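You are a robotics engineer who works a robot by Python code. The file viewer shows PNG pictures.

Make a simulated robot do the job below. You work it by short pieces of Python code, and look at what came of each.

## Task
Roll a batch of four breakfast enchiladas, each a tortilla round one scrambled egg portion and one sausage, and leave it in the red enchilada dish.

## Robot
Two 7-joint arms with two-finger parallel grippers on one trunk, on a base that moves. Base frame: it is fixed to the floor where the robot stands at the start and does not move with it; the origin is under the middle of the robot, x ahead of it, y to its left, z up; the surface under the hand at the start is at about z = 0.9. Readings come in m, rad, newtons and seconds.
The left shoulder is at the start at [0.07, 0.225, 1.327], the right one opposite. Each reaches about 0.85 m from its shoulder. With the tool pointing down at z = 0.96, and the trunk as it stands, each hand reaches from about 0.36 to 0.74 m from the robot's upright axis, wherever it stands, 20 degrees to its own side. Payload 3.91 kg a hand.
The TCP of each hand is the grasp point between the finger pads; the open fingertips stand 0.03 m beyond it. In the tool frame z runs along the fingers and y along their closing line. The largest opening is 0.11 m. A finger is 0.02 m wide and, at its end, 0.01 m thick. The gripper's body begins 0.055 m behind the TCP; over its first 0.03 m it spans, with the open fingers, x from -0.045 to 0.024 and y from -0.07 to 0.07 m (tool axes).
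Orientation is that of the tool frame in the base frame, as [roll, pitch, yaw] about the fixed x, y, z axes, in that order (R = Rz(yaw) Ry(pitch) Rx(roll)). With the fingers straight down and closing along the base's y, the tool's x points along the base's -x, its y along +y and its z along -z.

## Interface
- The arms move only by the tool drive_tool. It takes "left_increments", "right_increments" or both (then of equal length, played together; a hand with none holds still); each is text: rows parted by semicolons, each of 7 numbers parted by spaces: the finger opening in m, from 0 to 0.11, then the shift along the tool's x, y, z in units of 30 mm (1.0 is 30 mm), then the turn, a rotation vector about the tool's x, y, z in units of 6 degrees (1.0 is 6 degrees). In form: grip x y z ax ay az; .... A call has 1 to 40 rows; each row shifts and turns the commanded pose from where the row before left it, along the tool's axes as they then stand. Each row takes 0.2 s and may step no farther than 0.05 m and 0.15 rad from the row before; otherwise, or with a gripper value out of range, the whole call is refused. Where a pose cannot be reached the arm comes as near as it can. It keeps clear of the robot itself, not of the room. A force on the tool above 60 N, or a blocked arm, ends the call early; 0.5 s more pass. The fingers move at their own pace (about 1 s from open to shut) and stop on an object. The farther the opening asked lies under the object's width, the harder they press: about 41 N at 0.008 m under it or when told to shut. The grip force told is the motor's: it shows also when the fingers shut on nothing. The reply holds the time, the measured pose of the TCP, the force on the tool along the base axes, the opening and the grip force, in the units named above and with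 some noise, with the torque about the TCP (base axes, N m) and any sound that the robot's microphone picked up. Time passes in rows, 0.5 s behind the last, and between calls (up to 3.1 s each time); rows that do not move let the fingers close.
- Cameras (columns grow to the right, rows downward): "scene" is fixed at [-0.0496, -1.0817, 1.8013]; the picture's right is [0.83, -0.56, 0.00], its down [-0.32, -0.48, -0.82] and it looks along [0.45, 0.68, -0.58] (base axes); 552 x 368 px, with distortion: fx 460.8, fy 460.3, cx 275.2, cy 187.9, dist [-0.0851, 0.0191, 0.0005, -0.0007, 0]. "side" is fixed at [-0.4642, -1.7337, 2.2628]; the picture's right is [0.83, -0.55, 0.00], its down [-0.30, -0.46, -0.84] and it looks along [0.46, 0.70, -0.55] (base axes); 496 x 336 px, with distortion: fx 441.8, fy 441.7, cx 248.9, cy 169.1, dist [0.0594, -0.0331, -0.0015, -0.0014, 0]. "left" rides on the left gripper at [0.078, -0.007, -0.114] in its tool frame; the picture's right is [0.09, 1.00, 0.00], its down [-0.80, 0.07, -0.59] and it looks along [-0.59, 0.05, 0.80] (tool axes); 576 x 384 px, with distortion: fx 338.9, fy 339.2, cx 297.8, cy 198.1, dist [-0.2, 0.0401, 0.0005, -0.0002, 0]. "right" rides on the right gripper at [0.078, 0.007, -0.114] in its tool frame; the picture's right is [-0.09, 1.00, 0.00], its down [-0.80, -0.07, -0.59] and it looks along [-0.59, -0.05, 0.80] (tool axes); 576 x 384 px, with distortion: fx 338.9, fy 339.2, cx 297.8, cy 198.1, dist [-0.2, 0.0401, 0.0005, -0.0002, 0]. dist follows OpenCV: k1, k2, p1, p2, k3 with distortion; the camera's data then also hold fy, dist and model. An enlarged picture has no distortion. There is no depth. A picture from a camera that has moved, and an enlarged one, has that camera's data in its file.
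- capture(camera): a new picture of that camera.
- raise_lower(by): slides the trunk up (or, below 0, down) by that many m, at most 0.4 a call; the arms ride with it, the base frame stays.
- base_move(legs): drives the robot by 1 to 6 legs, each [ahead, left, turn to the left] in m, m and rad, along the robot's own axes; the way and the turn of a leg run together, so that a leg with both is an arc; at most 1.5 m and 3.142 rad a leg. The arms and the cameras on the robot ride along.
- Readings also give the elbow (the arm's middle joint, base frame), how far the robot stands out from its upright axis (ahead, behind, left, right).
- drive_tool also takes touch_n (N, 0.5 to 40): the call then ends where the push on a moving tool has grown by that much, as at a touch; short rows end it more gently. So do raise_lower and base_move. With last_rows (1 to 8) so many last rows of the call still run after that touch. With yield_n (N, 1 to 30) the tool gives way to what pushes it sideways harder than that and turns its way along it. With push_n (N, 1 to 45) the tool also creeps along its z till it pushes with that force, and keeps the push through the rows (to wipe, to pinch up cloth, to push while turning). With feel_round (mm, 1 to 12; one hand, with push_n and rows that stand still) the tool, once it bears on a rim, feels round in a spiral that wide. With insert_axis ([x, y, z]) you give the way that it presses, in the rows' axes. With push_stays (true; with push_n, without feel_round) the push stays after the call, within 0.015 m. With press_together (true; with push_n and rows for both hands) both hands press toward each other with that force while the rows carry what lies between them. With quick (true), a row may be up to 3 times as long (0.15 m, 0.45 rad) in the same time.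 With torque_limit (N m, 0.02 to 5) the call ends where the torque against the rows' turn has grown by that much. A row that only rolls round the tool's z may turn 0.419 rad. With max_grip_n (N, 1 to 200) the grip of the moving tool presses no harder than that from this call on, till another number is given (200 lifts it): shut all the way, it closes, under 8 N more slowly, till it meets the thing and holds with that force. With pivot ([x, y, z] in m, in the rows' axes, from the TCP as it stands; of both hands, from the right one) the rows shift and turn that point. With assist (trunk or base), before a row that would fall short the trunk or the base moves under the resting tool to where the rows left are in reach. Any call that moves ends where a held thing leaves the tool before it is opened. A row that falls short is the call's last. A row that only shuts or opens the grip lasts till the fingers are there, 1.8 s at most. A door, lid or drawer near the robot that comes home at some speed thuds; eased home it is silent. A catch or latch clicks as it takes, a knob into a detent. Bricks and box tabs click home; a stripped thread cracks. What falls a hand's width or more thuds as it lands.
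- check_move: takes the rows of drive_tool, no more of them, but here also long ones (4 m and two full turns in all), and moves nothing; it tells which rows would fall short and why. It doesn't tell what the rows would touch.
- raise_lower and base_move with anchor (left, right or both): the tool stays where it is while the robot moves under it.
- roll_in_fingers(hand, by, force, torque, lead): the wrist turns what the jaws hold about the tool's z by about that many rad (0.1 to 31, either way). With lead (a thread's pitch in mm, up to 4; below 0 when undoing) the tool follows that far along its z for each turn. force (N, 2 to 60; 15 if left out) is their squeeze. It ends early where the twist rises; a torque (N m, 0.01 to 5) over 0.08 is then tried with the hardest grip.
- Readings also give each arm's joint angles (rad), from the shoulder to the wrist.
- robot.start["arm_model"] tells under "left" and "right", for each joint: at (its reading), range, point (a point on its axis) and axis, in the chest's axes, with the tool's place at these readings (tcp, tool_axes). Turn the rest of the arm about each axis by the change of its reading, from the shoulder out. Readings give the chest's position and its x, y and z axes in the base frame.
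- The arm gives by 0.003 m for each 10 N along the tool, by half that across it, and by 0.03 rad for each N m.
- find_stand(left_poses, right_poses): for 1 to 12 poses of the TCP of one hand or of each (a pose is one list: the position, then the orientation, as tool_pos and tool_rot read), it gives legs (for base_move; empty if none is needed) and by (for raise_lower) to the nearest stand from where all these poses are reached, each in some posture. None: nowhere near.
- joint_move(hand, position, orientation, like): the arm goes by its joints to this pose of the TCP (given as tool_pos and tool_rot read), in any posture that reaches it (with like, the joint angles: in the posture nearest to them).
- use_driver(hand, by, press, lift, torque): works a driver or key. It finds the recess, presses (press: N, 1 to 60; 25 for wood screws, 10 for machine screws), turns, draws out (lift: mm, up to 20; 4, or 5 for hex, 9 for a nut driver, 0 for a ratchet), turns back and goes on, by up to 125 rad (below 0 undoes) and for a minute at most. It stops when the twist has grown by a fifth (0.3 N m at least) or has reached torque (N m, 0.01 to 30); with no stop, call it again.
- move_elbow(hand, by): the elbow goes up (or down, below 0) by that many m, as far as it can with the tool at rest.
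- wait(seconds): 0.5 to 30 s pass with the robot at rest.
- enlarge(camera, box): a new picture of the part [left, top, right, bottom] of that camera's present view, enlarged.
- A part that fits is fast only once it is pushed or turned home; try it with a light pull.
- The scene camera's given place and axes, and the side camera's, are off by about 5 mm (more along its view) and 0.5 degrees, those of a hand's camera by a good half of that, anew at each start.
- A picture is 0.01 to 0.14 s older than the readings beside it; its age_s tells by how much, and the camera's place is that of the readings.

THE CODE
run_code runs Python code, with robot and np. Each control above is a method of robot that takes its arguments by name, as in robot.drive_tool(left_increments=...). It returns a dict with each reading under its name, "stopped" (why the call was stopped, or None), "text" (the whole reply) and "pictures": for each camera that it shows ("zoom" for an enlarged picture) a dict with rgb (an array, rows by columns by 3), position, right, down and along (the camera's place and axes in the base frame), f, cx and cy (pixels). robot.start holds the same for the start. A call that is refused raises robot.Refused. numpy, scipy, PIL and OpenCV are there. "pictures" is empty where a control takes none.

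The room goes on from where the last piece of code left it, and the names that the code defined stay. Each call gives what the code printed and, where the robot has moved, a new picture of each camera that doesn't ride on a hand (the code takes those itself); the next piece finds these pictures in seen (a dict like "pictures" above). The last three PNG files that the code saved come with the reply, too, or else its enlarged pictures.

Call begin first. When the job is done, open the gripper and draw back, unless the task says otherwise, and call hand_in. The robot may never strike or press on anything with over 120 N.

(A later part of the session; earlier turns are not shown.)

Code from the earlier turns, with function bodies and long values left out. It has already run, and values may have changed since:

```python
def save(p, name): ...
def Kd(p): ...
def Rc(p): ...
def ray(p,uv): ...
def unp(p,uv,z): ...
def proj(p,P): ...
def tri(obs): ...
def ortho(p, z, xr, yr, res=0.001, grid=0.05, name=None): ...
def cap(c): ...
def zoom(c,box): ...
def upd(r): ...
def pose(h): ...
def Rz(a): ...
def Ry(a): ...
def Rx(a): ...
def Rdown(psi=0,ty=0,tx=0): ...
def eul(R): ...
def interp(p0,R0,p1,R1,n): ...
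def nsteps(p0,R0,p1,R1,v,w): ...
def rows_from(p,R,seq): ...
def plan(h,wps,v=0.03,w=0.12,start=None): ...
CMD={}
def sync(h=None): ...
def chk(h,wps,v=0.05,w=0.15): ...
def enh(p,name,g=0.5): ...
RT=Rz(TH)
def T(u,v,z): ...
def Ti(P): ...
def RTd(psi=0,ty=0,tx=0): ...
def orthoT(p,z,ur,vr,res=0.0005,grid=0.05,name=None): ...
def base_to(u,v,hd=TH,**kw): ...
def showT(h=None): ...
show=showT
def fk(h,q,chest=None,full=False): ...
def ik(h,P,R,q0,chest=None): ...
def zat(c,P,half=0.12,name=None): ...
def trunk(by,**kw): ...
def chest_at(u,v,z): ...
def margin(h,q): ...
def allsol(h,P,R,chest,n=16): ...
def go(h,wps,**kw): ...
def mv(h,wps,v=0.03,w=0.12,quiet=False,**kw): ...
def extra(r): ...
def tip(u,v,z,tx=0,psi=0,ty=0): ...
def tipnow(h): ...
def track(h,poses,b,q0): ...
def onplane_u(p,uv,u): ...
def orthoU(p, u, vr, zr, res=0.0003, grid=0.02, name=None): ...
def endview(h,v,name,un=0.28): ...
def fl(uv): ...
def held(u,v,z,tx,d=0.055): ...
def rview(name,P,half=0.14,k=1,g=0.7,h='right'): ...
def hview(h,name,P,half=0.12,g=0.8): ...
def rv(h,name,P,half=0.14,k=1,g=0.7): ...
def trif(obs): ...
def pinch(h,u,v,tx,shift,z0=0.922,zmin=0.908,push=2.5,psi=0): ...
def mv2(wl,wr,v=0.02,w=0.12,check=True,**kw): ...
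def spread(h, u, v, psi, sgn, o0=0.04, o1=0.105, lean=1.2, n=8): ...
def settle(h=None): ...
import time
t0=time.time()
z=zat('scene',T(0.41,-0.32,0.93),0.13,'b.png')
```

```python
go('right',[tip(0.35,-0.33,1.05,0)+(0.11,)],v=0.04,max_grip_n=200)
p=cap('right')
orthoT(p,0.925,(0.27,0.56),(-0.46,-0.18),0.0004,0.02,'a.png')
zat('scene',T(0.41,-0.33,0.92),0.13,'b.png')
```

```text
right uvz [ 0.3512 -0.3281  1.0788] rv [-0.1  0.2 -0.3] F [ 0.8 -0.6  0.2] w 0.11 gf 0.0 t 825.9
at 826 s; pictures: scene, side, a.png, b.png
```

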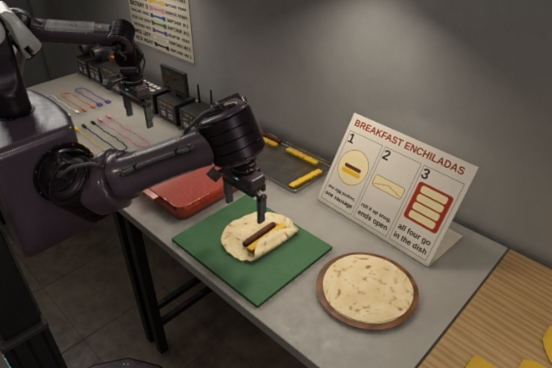

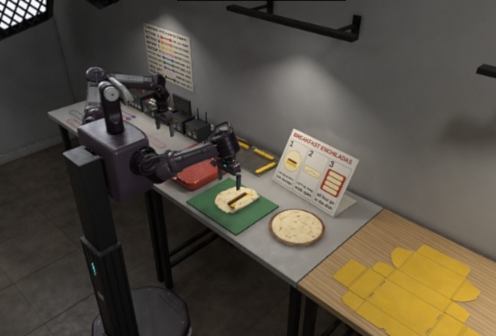

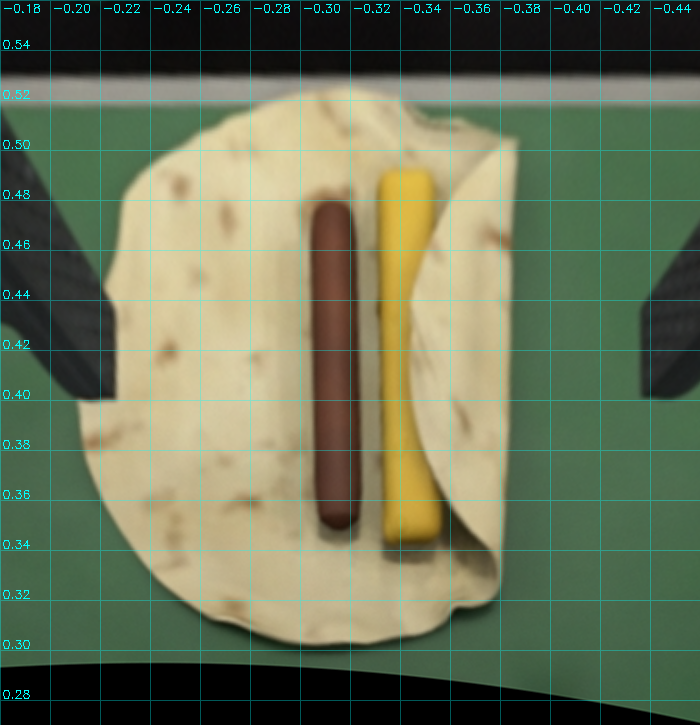

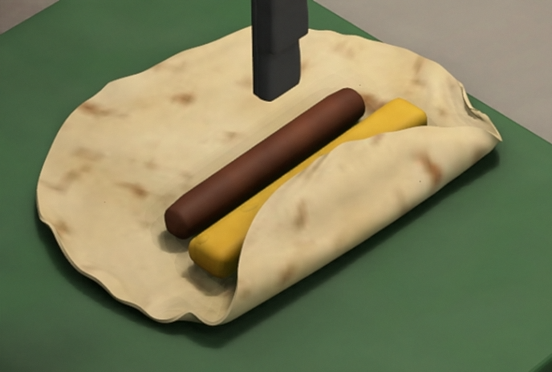

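```python
go('right',[tip(0.418,-0.346,0.97,4)+(0.017,),(None,None,0.017,1),tip(0.418,-0.346,0.948,4)],v=0.03,quiet=True,max_grip_n=200)
settle('right')
mv('right',[tip(0.418,-0.346,0.944,4)],v=0.01,quiet=True)
mv('right',[tip(0.418,-0.346,0.929,4)],v=0.002,touch_n=1.5)
print(tipnow('right'))
hview('right','a.png',T(0.42,-0.345,0.93),0.06)
mv('right',[(None,None,0.017,3)],push_n=1.5)
P,R=CMD['right']; d=RT@np.array([0,-0.005,0.0])
mv('right',[(None,None,0.0,1),(P+d,None,0.0,2),(None,None,0.0,1)],max_grip_n=15)
print(tipnow('right'))
hview('right','b.png',T(0.42,-0.345,0.93),0.06)
zat('scene',T(0.41,-0.34,0.93),0.09,'c.png')
```

```text
offset right [-0.0017  0.0012 -0.0013]
  >> stopped in row 7 (right hand): the force on the tool changed by as much as was asked; the commanded pose now lies on the row's line, as far along as the tool got
right uvz [ 0.4187 -0.3436  0.9659] rv [ 3.8  0.2 -0.2] F [-0.7 -0.1  0.6] w 0.0173 gf 0.1 t 831.1
[ 0.4186 -0.3456  0.936 ]
right uvz [ 0.4189 -0.3437  0.9657] rv [ 3.8  0.2 -0.2] F [-0.3 -0.1  1.2] w 0.0173 gf 0.1 t 832.0
right uvz [ 0.4195 -0.347   0.9664] rv [ 4.   0.2 -0.2] F [-0.5  1.9  4. ] w 0.0031 gf 14.1 t 834.0
[ 0.4194 -0.3491  0.9365]
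at 834 s; pictures: scene, side, a.png, b.png, c.png
```

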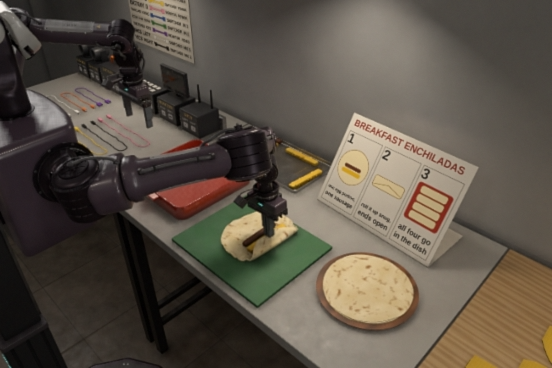

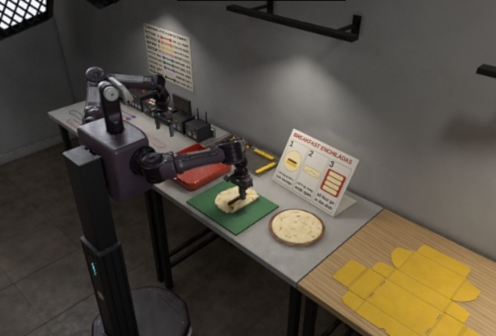

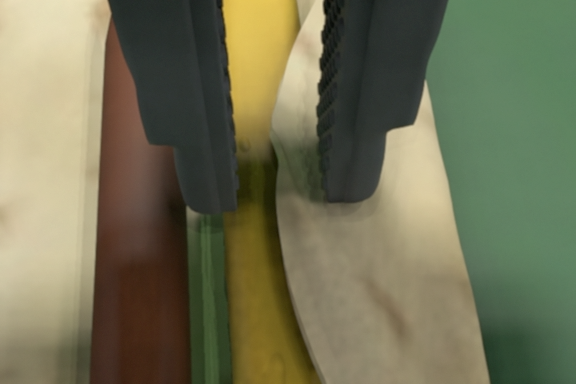

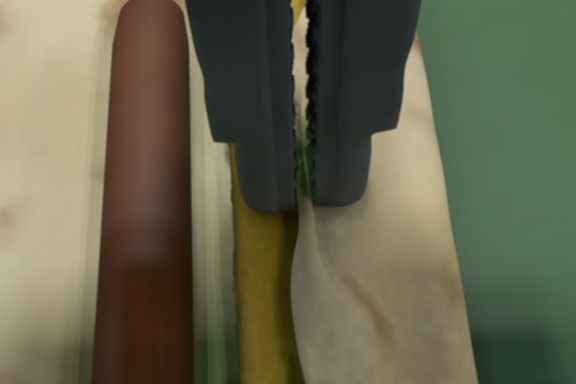

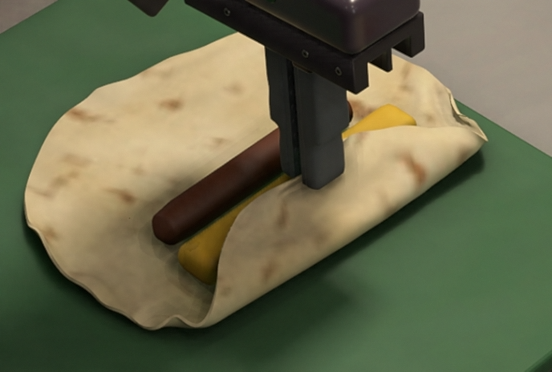

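```python
t0=time.time()
go('right',[tip(0.419,-0.347,0.946,10),tip(0.419,-0.325,0.947,30),tip(0.419,-0.308,0.943,42),tip(0.419,-0.299,0.932,42)],v=0.01)
print(tipnow('right'))
zat('scene',T(0.41,-0.32,0.93),0.13,'a.png')
upd(robot.wait(seconds=30)); upd(robot.wait(seconds=30))
zat('scene',T(0.41,-0.32,0.93),0.13,'b.png')
hview('right','c.png',T(0.39,-0.32,0.93),0.09)
print(time.time()-t0)
```

```text
right uvz [ 0.4207 -0.2779  0.9524] rv [41.8  0.1 -0.2] F [ 0.3 -0.2 -0.5] w 0.0029 gf 13.5 t 837.2
[ 0.4207 -0.2979  0.93  ]
418.3309783935547
at 897 s; pictures: scene, side, a.png, b.png, c.png
```

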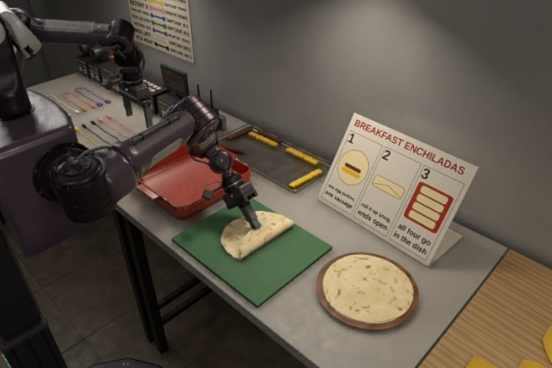

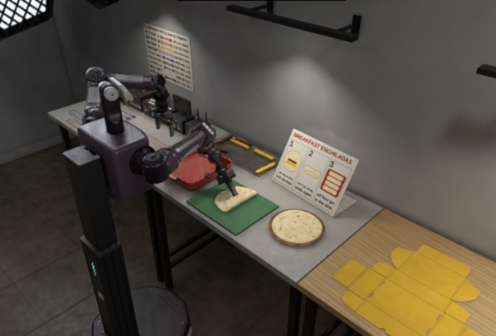

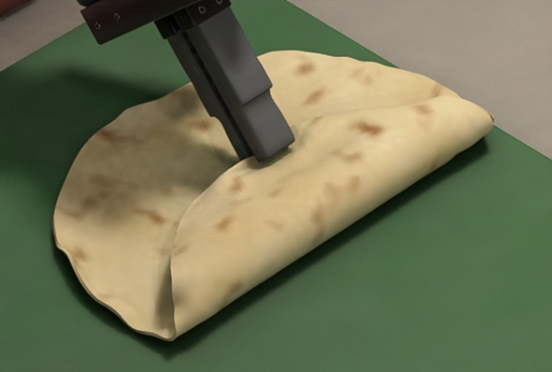

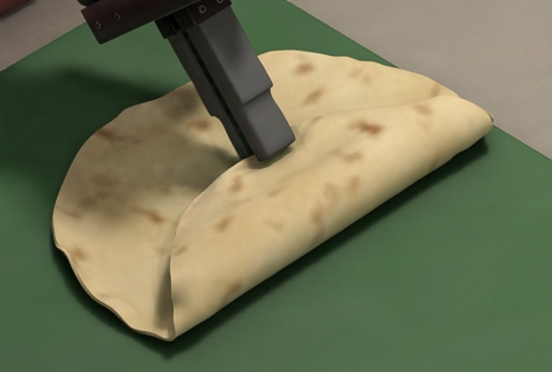

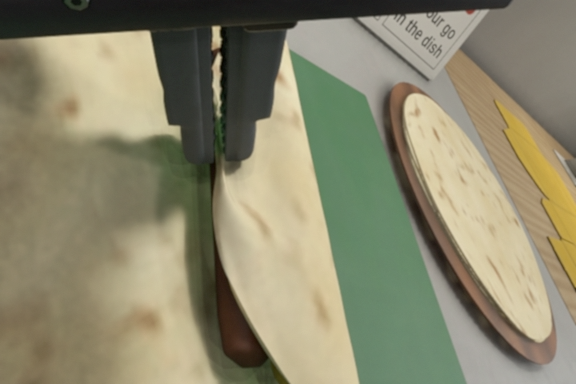

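```python
mv('right',[tip(0.419,-0.304,0.938,42)],v=0.004,quiet=True)
mv('right',[(None,None,0.008,1),(None,None,0.008,1),tip(0.42,-0.29,0.951,42),tip(0.42,-0.27,0.975,40)],v=0.01,max_grip_n=200)
z=zat('scene',T(0.41,-0.32,0.93),0.13,'b.png')
hview('right','a.png',T(0.41,-0.32,0.93),0.10)
```

```text
right uvz [ 0.4224 -0.2515  0.9973] rv [40.3 -0.1 -0.2] F [-0.1  0.3  0.6] w 0.0078 gf 0.0 t 900.5
at 901 s; pictures: scene, side, b.png, a.png
```

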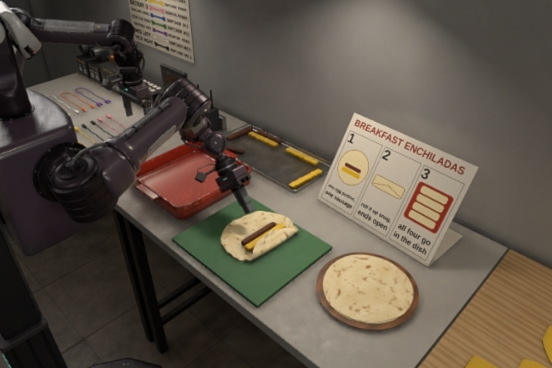

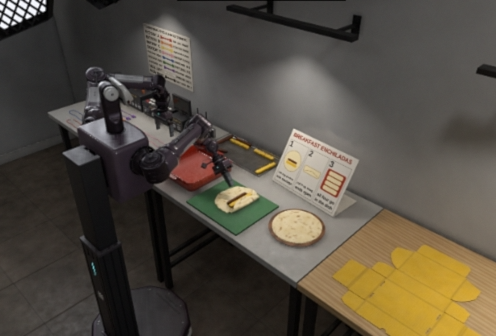

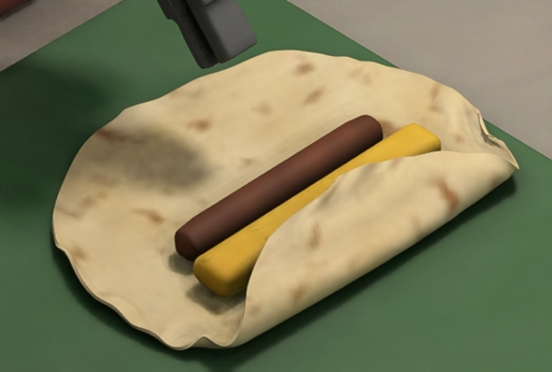

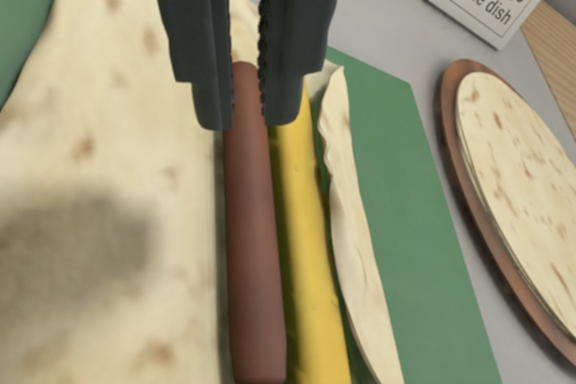

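```python
go('right',[tip(0.36,-0.36,1.08,0)+(0.0,)],v=0.04,max_grip_n=200,quiet=True)
base_to(-0.16,-0.40)
show()
print('L1'); r=chk('left',[tip(0.417,-0.30,1.05),tip(0.417,-0.345,0.94,4),tip(0.417,-0.299,0.932,42),tip(0.417,-0.21,0.96,3),tip(0.417,-0.21,0.915,3),tip(0.417,-0.30,1.0,-10),tip(0.417,-0.365,0.935,-35)])
print('R1'); r=chk('right',[tip(0.36,-0.45,1.03,0,15,-55),tip(0.367,-0.343,0.937,0,15,-55),tip(0.30,-0.38,0.99,0,15,-55)])
```

```text
base [-0.1603 -0.4     0.    ] 12.08940947726037
left uvz [ 0.3195 -0.1071  1.1497] rv [ 0.   0.1 -0.2] F [-0.5 -0.8  0.1] w 0.1099 gf 0.0 t 905.1
right uvz [ 0.3101 -0.662   1.1071] rv [-0.1  0.2 -0.5] F [-0.3  0.5 -0.4] w 0.0 gf 31.6 t 905.1
L1
left hand would fall short: row 24, 25 (row 24: the arm would meet the robot's body; short by 0.013 m and 0.052 rad; another posture of the arm reaches the last pose; with assist the robot looks for a place from which the rows are in reach)
R1
every row is in reach
at 905 s; pictures: scene, side
```

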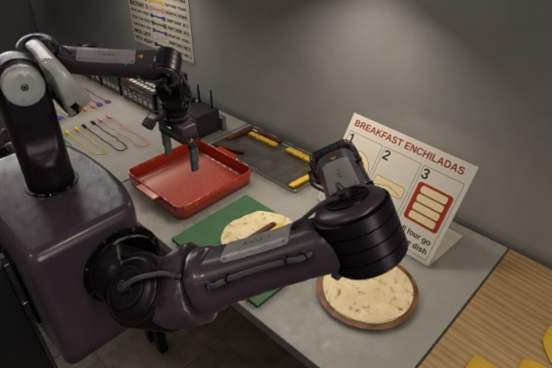

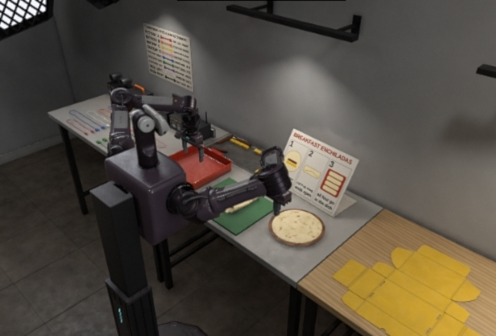

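```python
base_to(-0.16,-0.47)
go('right',[tip(0.33,-0.55,1.05,0,15,-40),tip(0.30,-0.40,0.99,0,15,-55)],v=0.04)
print('L1'); r=chk('left',[tip(0.417,-0.30,1.05),tip(0.417,-0.345,0.94,4),tip(0.417,-0.299,0.932,42),tip(0.417,-0.21,0.96,3),tip(0.417,-0.21,0.915,3),tip(0.417,-0.30,1.0,-10),tip(0.417,-0.365,0.935,-30)])
print('R1'); r=chk('right',[tip(0.367,-0.343,0.937,0,15,-55),tip(0.30,-0.38,0.99,0,15,-55)])
go('left',[tip(0.37,-0.31,1.06)],v=0.04)
p=cap('left')
orthoT(p,0.925,(0.27,0.56),(-0.46,-0.18),0.0004,0.02,'a.png')
hview('right','b.png',T(0.41,-0.33,0.92),0.14)
```

```text
base [-0.1628 -0.472   0.    ] 12.261296815799616
right uvz [ 0.2776 -0.4057  1.0072] rv [ -7.1 -54.8 -13.6] F [-0.4 -1.   0.2] w 0.0 gf 32.3 t 910.1
L1
every row is in reach
R1
every row is in reach
left uvz [ 0.3713 -0.3136  1.0911] rv [0.2 0.  0.1] F [-0.3  0.3  0. ] w 0.1099 gf 0.0 t 912.0
at 912 s; pictures: scene, side, a.png, b.png
```

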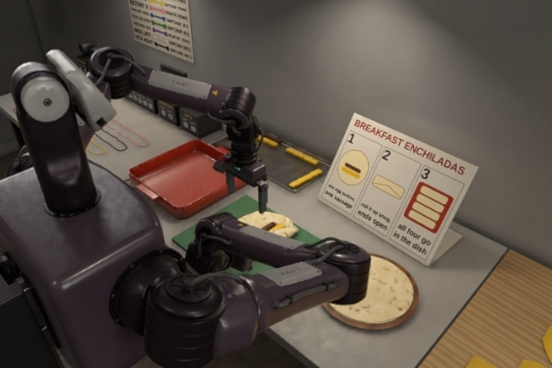

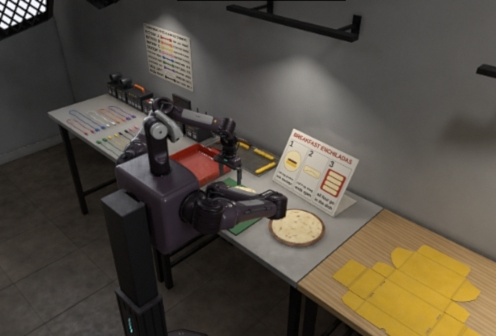

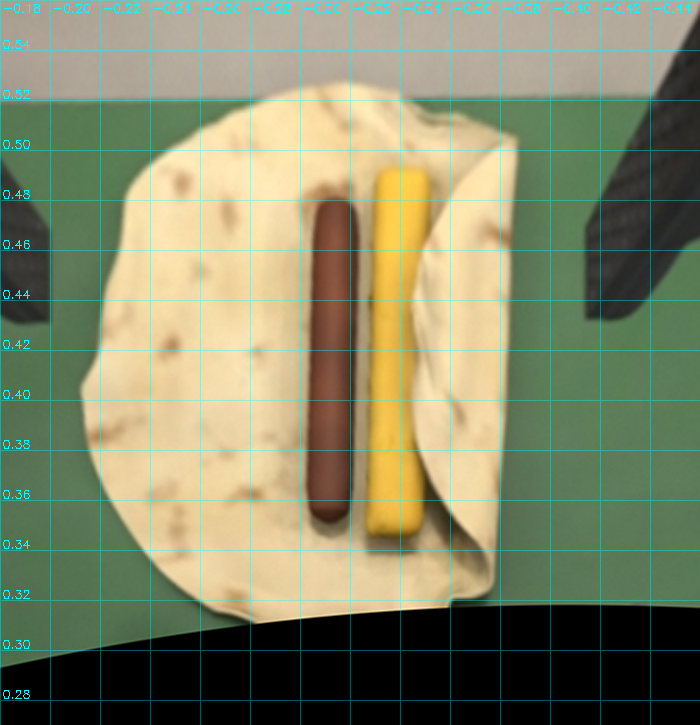

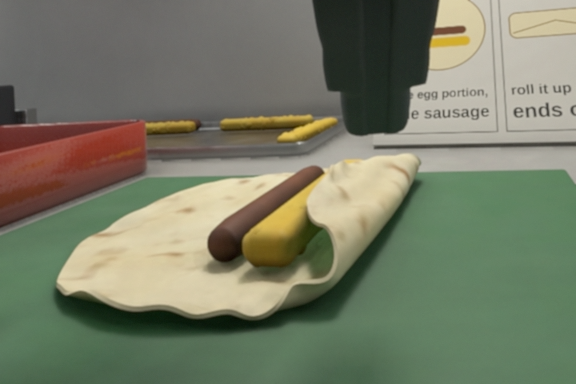

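```python
go('left',[tip(0.418,-0.347,0.98,3)+(0.02,),(None,None,0.02,1),tip(0.418,-0.347,0.95,3)],v=0.03,quiet=True,max_grip_n=200)
settle('left')
mv('left',[tip(0.418,-0.347,0.944,3)],v=0.01,quiet=True)
mv('left',[tip(0.418,-0.347,0.931,3)],v=0.002,touch_n=1.5)
print(tipnow('left'))
hview('right','a.png',T(0.41,-0.345,0.935),0.06)
mv('left',[(None,None,0.02,3)],push_n=1.5)
P,R=CMD['left']; d=RT@np.array([0,-0.003,0.0])
mv('left',[(None,None,0.0,1),(P+d,None,0.0,2),(None,None,0.0,1)],max_grip_n=15)
print(tipnow('left'))
hview('right','b.png',T(0.41,-0.345,0.935),0.06)
hview('left','c.png',T(0.41,-0.345,0.93),0.07)
```

```text
offset left [ 0.0011 -0.0052 -0.0003]
  >> stopped in row 7 (left hand): the force on the tool changed by as much as was asked; the commanded pose now lies on the row's line, as far along as the tool got
left uvz [ 0.4171 -0.3441  0.9657] rv [3.1 0.  0.1] F [-0.2 -0.3  0.5] w 0.0201 gf 0.2 t 917.2
[ 0.4171 -0.3457  0.9357]
left uvz [ 0.4174 -0.3446  0.9655] rv [3.1 0.  0.2] F [ 1.  -0.5  1.9] w 0.0201 gf 0.0 t 918.2
left uvz [ 0.4177 -0.3464  0.9652] rv [3.1 0.2 0.2] F [-0.6  0.3  2.9] w 0.0026 gf 21.2 t 920.5
[ 0.4176 -0.348   0.9352]
at 921 s; pictures: scene, side, a.png, b.png, c.png
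```

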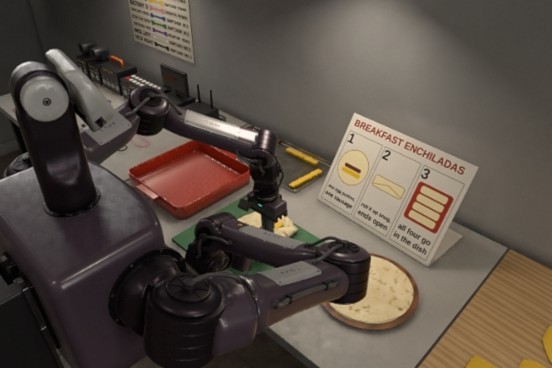

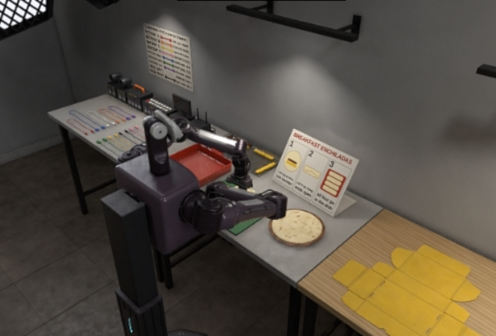

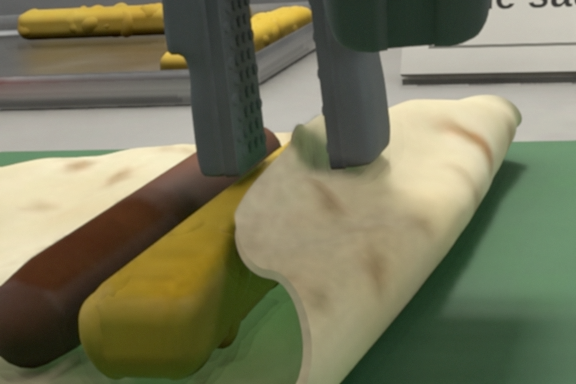

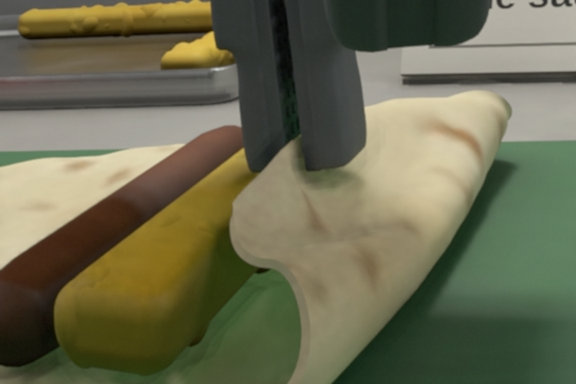

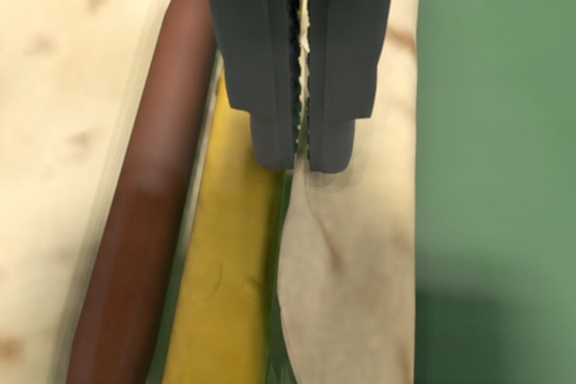

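```python
go('left',[tip(0.418,-0.346,0.946,10),tip(0.418,-0.325,0.947,30),tip(0.418,-0.308,0.943,42),tip(0.418,-0.298,0.933,42)],v=0.01)
print(tipnow('left'))
hview('right','a.png',T(0.39,-0.32,0.93),0.08)
hview('left','b.png',T(0.39,-0.32,0.93),0.09)
```

```text
left uvz [ 0.416  -0.2765  0.9552] rv [42.   0.1  0.2] F [-0.4  0.1 -0.4] w 0.0026 gf 20.5 t 923.2
[ 0.4159 -0.2966  0.9329]
at 923 s; pictures: scene, side, a.png, b.png
```

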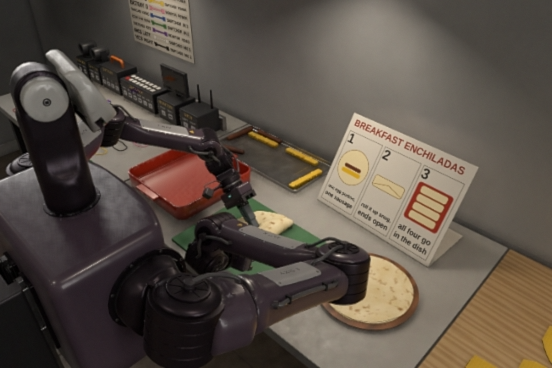

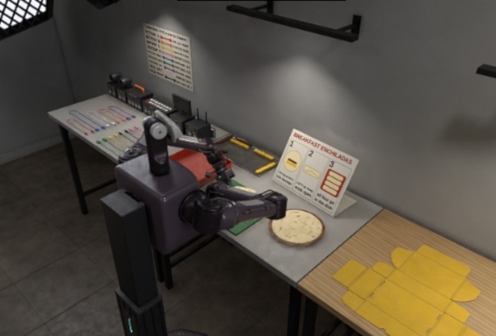

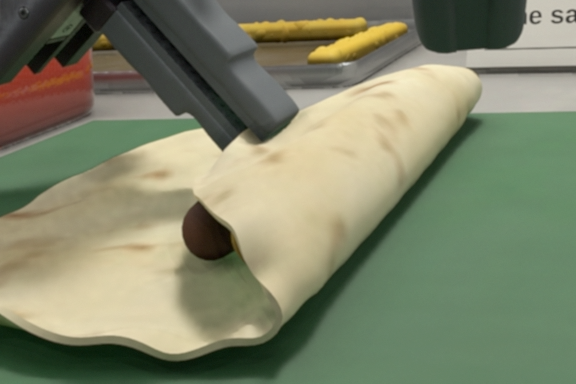

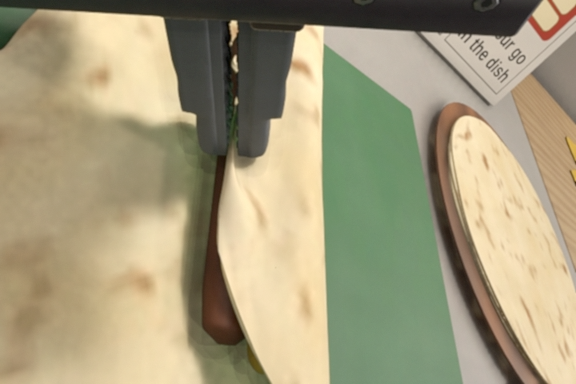

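```python
go('right',[tip(0.36,-0.342,0.972,0,15,-55),tip(0.376,-0.336,0.956,0,15,-55)],v=0.02)
settle('right')
mv('right',[tip(0.376,-0.336,0.952,0,15,-55)],v=0.01,quiet=True)
mv('right',[tip(0.376,-0.336,0.938,0,15,-55)],v=0.002,touch_n=2.5)
print(tipnow('right'))
hview('right','a.png',T(0.39,-0.32,0.93),0.08)
hview('left','b.png',T(0.39,-0.32,0.93),0.09)
```

```text
right uvz [ 0.3533 -0.3417  0.9737] rv [ -7.1 -54.8 -13.6] F [-0.6  0.   0.1] w 0.0 gf 31.7 t 925.1
offset right [0.0008 0.0005 0.0006]
  >> stopped in row 7 (right hand): the force on the tool changed by as much as was asked; the commanded pose now lies on the row's line, as far along as the tool got
right uvz [ 0.353  -0.3419  0.9615] rv [ -7.1 -54.7 -13.7] F [-0.5 -0.3  1.1] w 0.0 gf 32.4 t 928.0
[ 0.3768 -0.3356  0.9443]
at 928 s; pictures: scene, side, a.png, b.png
```

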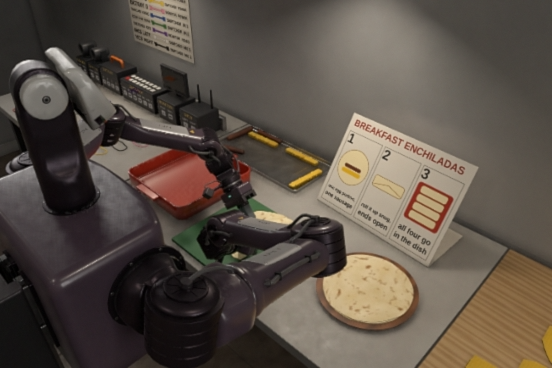

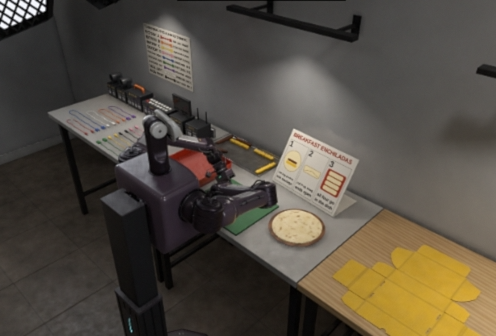

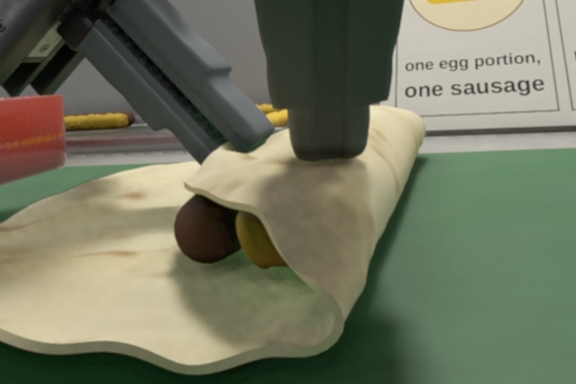

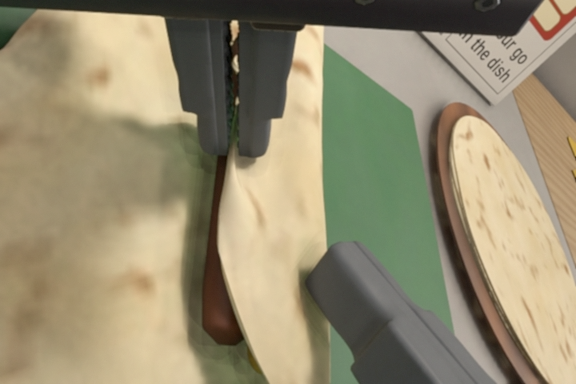

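```python
P,R=CMD['right']
mv('right',[(P+np.array([0,0,-0.0012]),R),(None,None,0.0,2)],v=0.002)
mv('left',[(None,None,0.01,1),(None,None,0.01,1),tip(0.418,-0.283,0.948,42),tip(0.418,-0.26,0.975,30)],v=0.012,max_grip_n=200)
go('left',[tip(0.40,-0.225,0.99,3)+(0.027,)],v=0.03)
show('right')
hview('right','a.png',T(0.39,-0.30,0.93),0.10)
p=cap('left')
orthoT(p,0.914,(0.30,0.53),(-0.38,-0.17),0.0003,0.02,'b.png')
```

```text
right uvz [ 0.353  -0.342   0.9613] rv [ -7.2 -54.9 -13.7] F [-0.8 -1.   3.9] w 0.0 gf 31.9 t 928.7
left uvz [ 0.4163 -0.2425  0.9999] rv [29.9 -0.2  0.1] F [-0.1  0.2 -0.1] w 0.0092 gf 0.0 t 930.9
left uvz [ 0.3983 -0.2212  1.0193] rv [ 2.9 -0.1 -0. ] F [-0.4  0.2  0.2] w 0.0273 gf 0.1 t 932.2
right uvz [ 0.3532 -0.3421  0.9612] rv [ -7.2 -54.8 -13.7] F [0.  0.1 4.6] w 0.0 gf 32.3 t 932.2
at 932 s; pictures: scene, side, a.png, b.png
```

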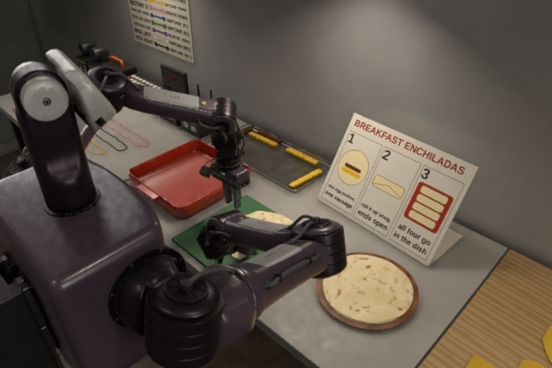

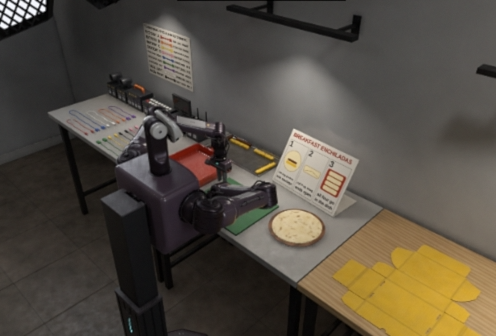

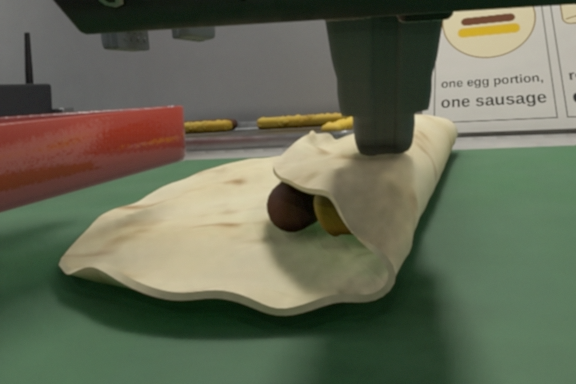

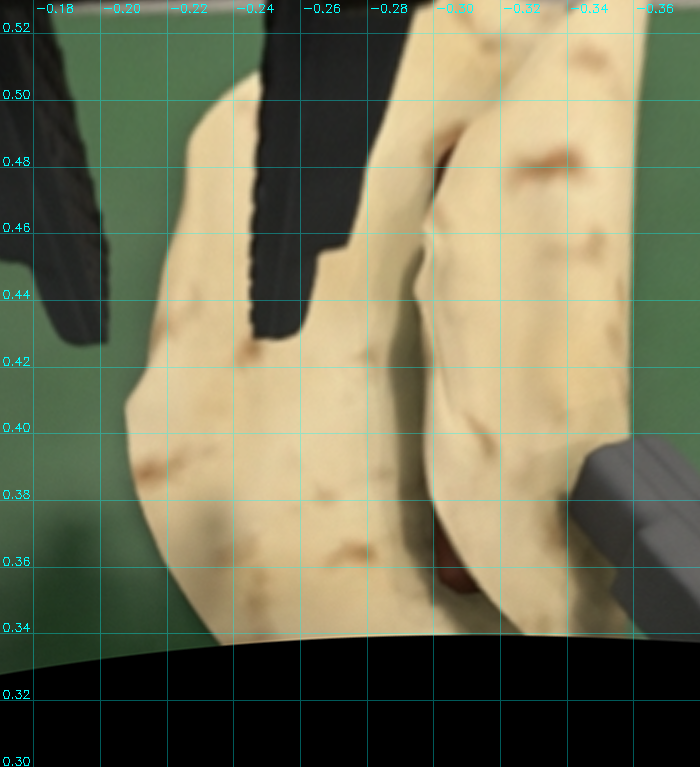

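```python
go('left',[tip(0.412,-0.2175,0.935,3)],v=0.02,quiet=True)
settle('left')
pinch('left',0.412,-0.2175,3,-0.007,z0=0.926,push=3)
hview('left','a.png',T(0.41,-0.23,0.92),0.07)
hview('right','b.png',T(0.40,-0.27,0.93),0.10)
```

```text
offset left [-0.0011  0.0008 -0.0019]
  >> stopped in row 9 (left hand): the force on the tool changed by as much as was asked; the commanded pose now lies on the row's line, as far along as the tool got
left uvz [ 0.4127 -0.2151  0.943 ] rv [ 3.  -0.1 -0. ] F [-1.1 -0.1  4.8] w 0.0273 gf 0.5 t 937.3
left uvz [ 0.4129 -0.2214  0.9436] rv [ 3.1 -0.1  0.3] F [-0.5  3.6  4.5] w 0.0032 gf 17.4 t 940.4
tip [ 0.4129 -0.223   0.9136]
at 940 s; pictures: scene, side, a.png, b.png
```

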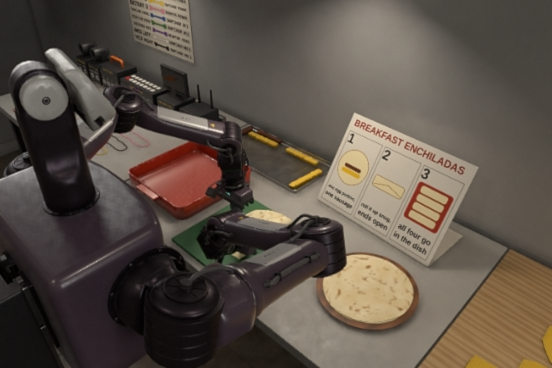

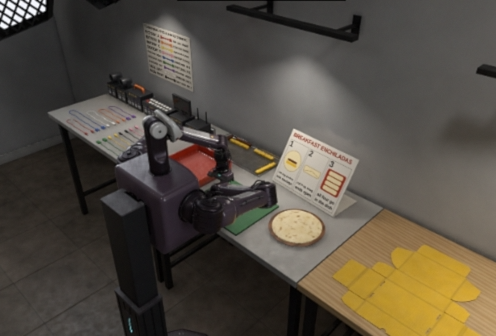

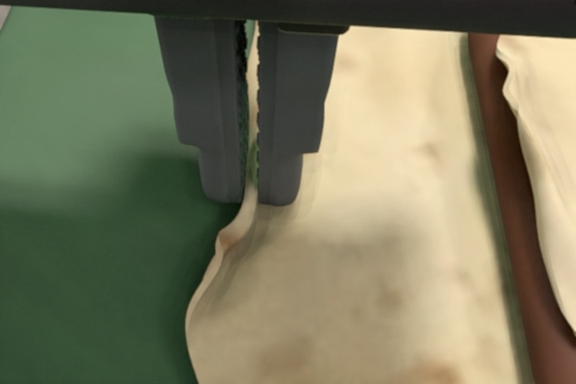

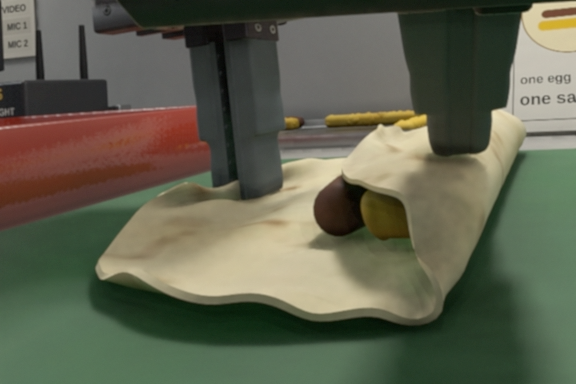

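```python
go('left',[tip(0.413,-0.225,0.922,3),tip(0.413,-0.236,0.945,0),tip(0.413,-0.256,0.965,-5),tip(0.413,-0.282,0.971,-12),tip(0.413,-0.305,0.965,-20)],v=0.012)
hview('right','a.png',T(0.39,-0.30,0.94),0.08)
hview('left','b.png',T(0.40,-0.31,0.94),0.10)
```

```text
left uvz [ 0.4139 -0.3159  0.9923] rv [-19.8   0.1   0.4] F [-0.4  0.4  0.8] w 0.0031 gf 17.0 t 943.9
at 944 s; pictures: scene, side, a.png, b.png
```

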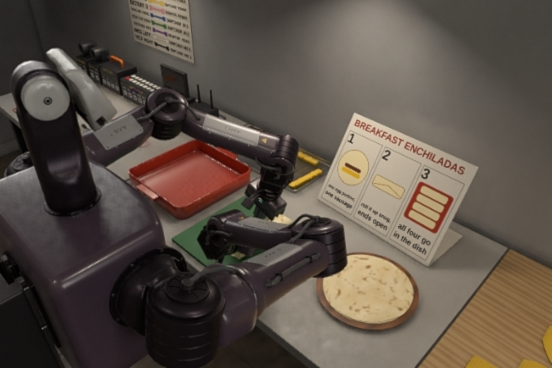

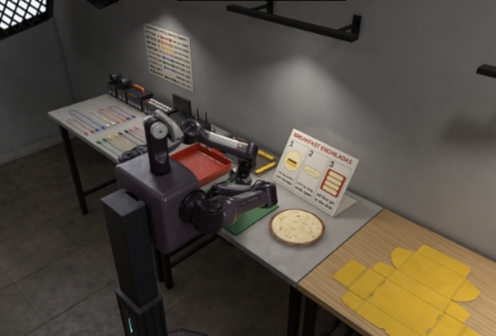

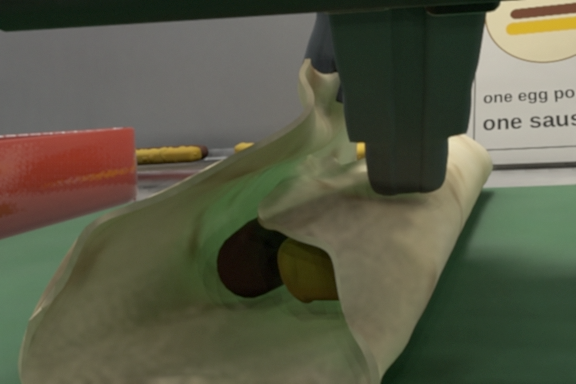

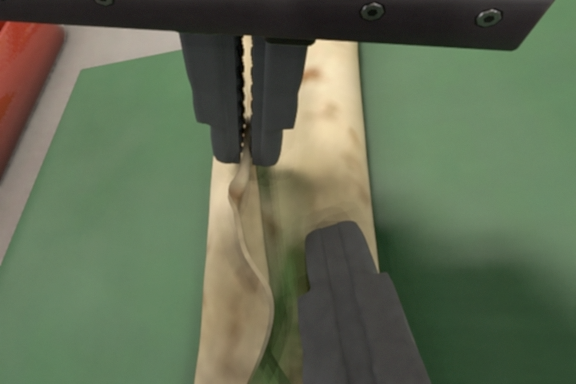

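```python
go('left',[tip(0.414,-0.32,0.972,-22),tip(0.414,-0.333,0.975,-25)],v=0.006)
print(tipnow('left'))
hview('right','a.png',T(0.39,-0.30,0.94),0.08,0.6)
hview('left','b.png',T(0.40,-0.31,0.94),0.10)
```

```text
left uvz [ 0.4137 -0.345   0.9999] rv [-24.7  -0.1   0.1] F [-0.4  0.6 -0.3] w 0.0031 gf 16.8 t 945.7
[ 0.4138 -0.3324  0.9726]
at 946 s; pictures: scene, side, a.png, b.png
```

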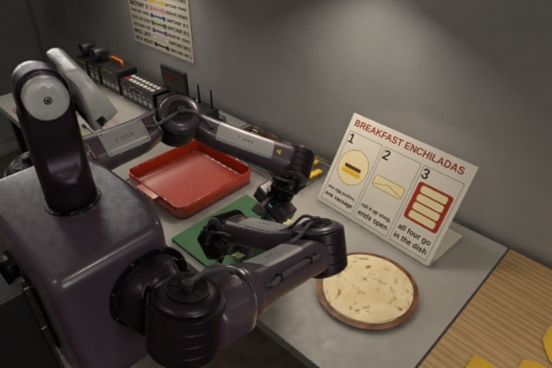

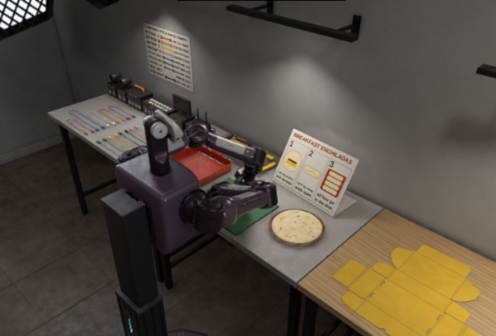

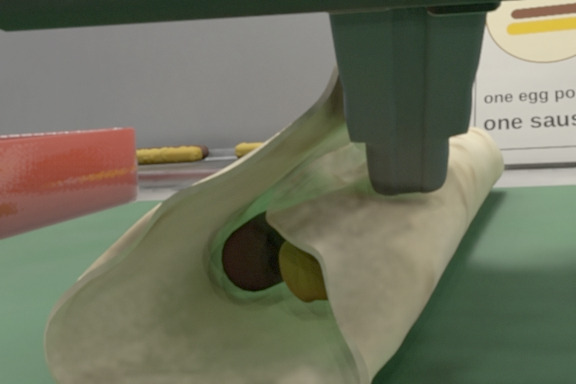

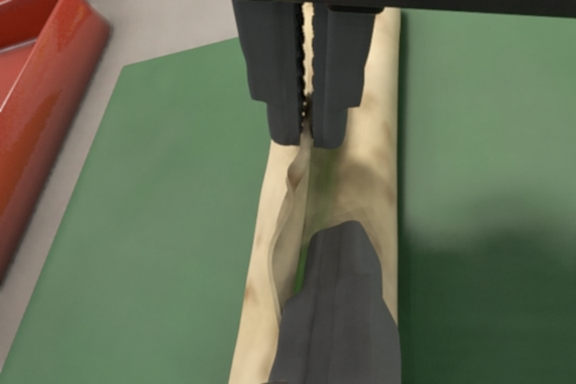

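```python
go('left',[tip(0.414,-0.339,0.962,-25),tip(0.414,-0.343,0.95,-25)],v=0.006,quiet=True)
mv('left',[tip(0.414,-0.343,0.936,-25)],v=0.002,touch_n=2)
print(tipnow('left'))
hview('right','a.png',T(0.39,-0.31,0.94),0.08,0.6)
hview('left','b.png',T(0.39,-0.32,0.94),0.10)
```

```text
>> stopped in row 7 (left hand): the force on the tool changed by as much as was asked; the commanded pose now lies on the row's line, as far along as the tool got
left uvz [ 0.4139 -0.3553  0.9623] rv [-24.8  -0.3   0.1] F [-1.1  0.1  2.2] w 0.0031 gf 16.5 t 949.4
[ 0.414  -0.3427  0.9351]
at 949 s; pictures: scene, side, a.png, b.png
```

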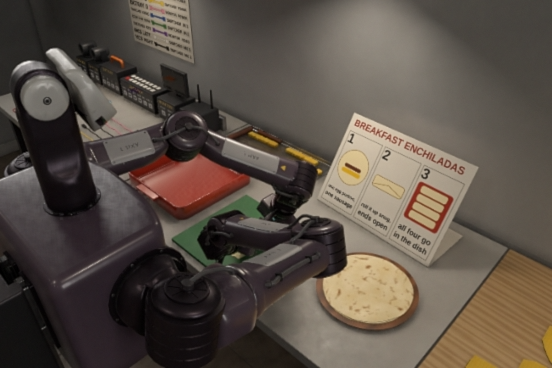

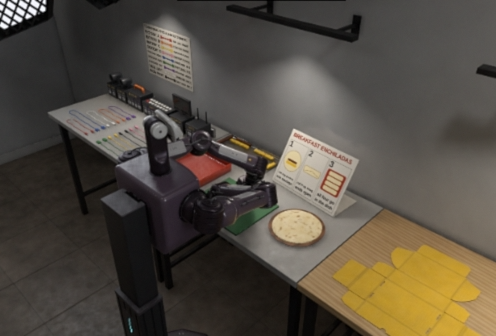

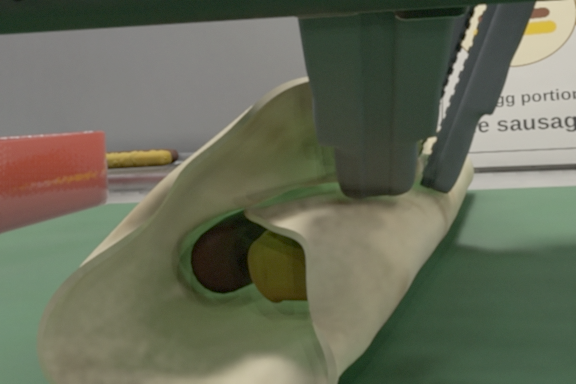

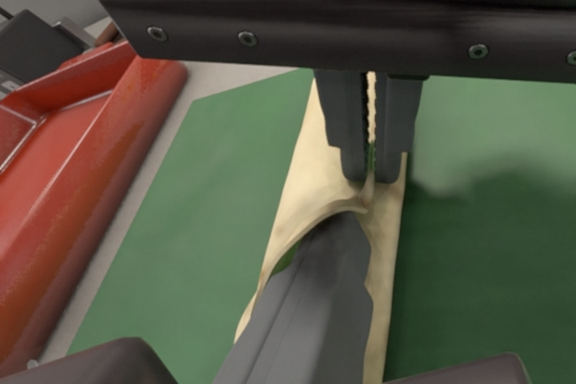

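```python
mv('right',[tip(0.376,-0.336,0.9475,0,15,-55),tip(0.35,-0.348,0.958,0,15,-55),tip(0.31,-0.36,0.975,0,15,-55)],v=0.01)
show('left')
hview('right','a.png',T(0.39,-0.32,0.93),0.08,0.6)
hview('left','b.png',T(0.39,-0.32,0.94),0.10)
```

```text
right uvz [ 0.2886 -0.3652  0.9911] rv [ -7.2 -54.8 -13.8] F [-0.8 -0.5  0.1] w 0.0 gf 31.7 t 952.4
left uvz [ 0.4137 -0.3553  0.9622] rv [-24.8  -0.3   0.1] F [ 0.2 -0.8  2.8] w 0.0031 gf 16.8 t 952.4
at 953 s; pictures: scene, side, a.png, b.png
```

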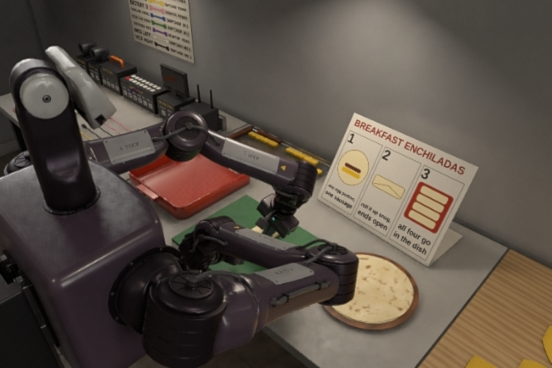

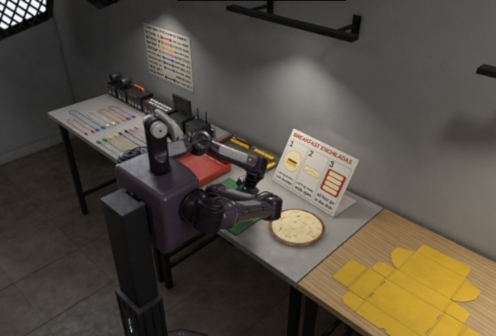

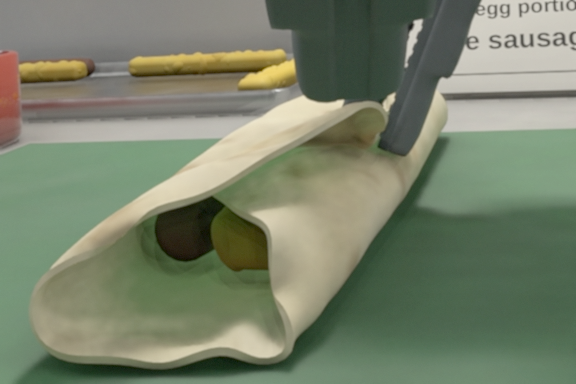

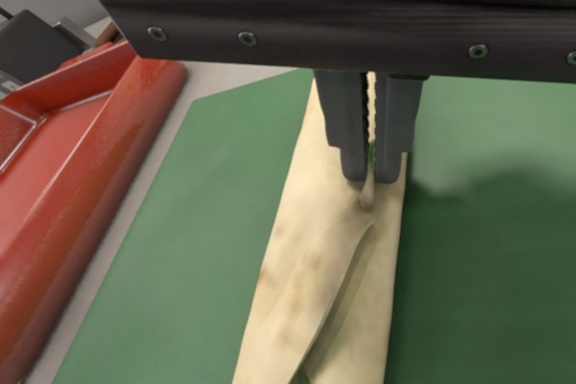

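```python
go('right',[tip(0.34,-0.31,0.978,0,15,-55),tip(0.374,-0.295,0.962,0,15,-55)],v=0.02,quiet=True)
settle('right')
mv('right',[tip(0.376,-0.296,0.952,0,15,-55),tip(0.376,-0.304,0.947,0,15,-55)],v=0.005,quiet=True)
mv('right',[tip(0.376,-0.304,0.936,0,15,-55)],v=0.002,touch_n=2.5)
print(tipnow('right'))
hview('right','a.png',T(0.39,-0.315,0.93),0.08,0.6)
hview('left','b.png',T(0.39,-0.32,0.94),0.10)
```

```text
offset right [0.0024 0.0025 0.0008]
  >> stopped in row 3 (right hand): the force on the tool changed by as much as was asked; the commanded pose now lies on the row's line, as far along as the tool got
right uvz [ 0.3526 -0.3114  0.9632] rv [ -7.2 -54.8 -13.8] F [-0.5  0.3  1.5] w 0.0 gf 31.9 t 958.0
[ 0.3763 -0.3051  0.946 ]
at 958 s; pictures: scene, side, a.png, b.png
```

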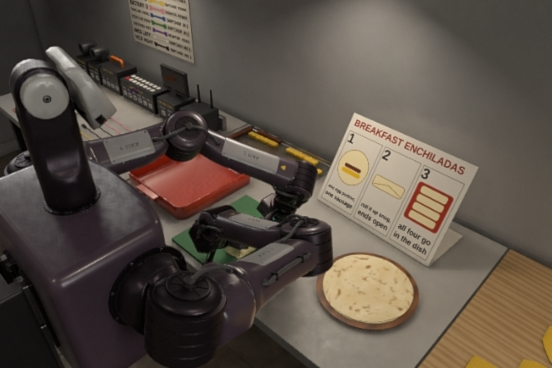

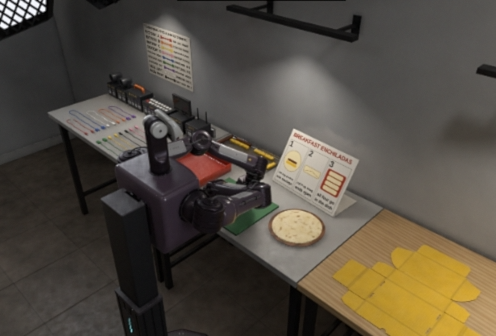

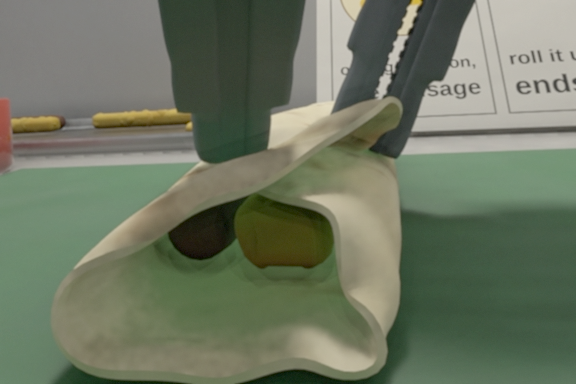

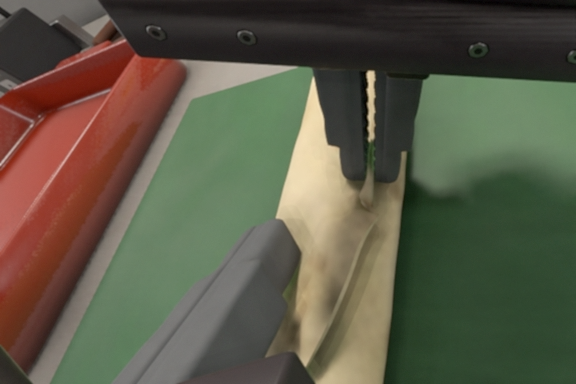

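```python
P,R=CMD['right']
mv('right',[(P+np.array([0,0,-0.0012]),R),(None,None,0.0,2)],v=0.002)
mv('left',[tip(0.414,-0.3435,0.9375,-25),(None,None,0.012,1),(None,None,0.012,1),tip(0.414,-0.357,0.953,-25),tip(0.414,-0.36,0.975,-15)],v=0.012,max_grip_n=200)
go('left',[tip(0.414,-0.32,0.985,10)+(0.0,)],v=0.02)
show('right')
hview('right','a.png',T(0.39,-0.315,0.93),0.08,0.6)
hview('left','b.png',T(0.40,-0.32,0.93),0.12)
```

```text
right uvz [ 0.3519 -0.3117  0.963 ] rv [ -7.2 -55.  -13.6] F [-1.9  1.7  4.2] w 0.0 gf 31.5 t 958.6
left uvz [ 0.4135 -0.3666  1.0037] rv [-14.8  -0.2   0.2] F [ 0.7  0.1 -0.4] w 0.012 gf 0.1 t 965.5
left uvz [ 0.4122 -0.3124  1.0138] rv [10.2 -0.3  0.3] F [ 0.3 -0.4  0.2] w 0.0 gf 14.9 t 967.5
right uvz [ 0.3521 -0.3113  0.9629] rv [ -7.2 -54.9 -13.6] F [-0.7  0.8  3. ] w 0.0 gf 31.6 t 967.5
at 968 s; pictures: scene, side, a.png, b.png
```

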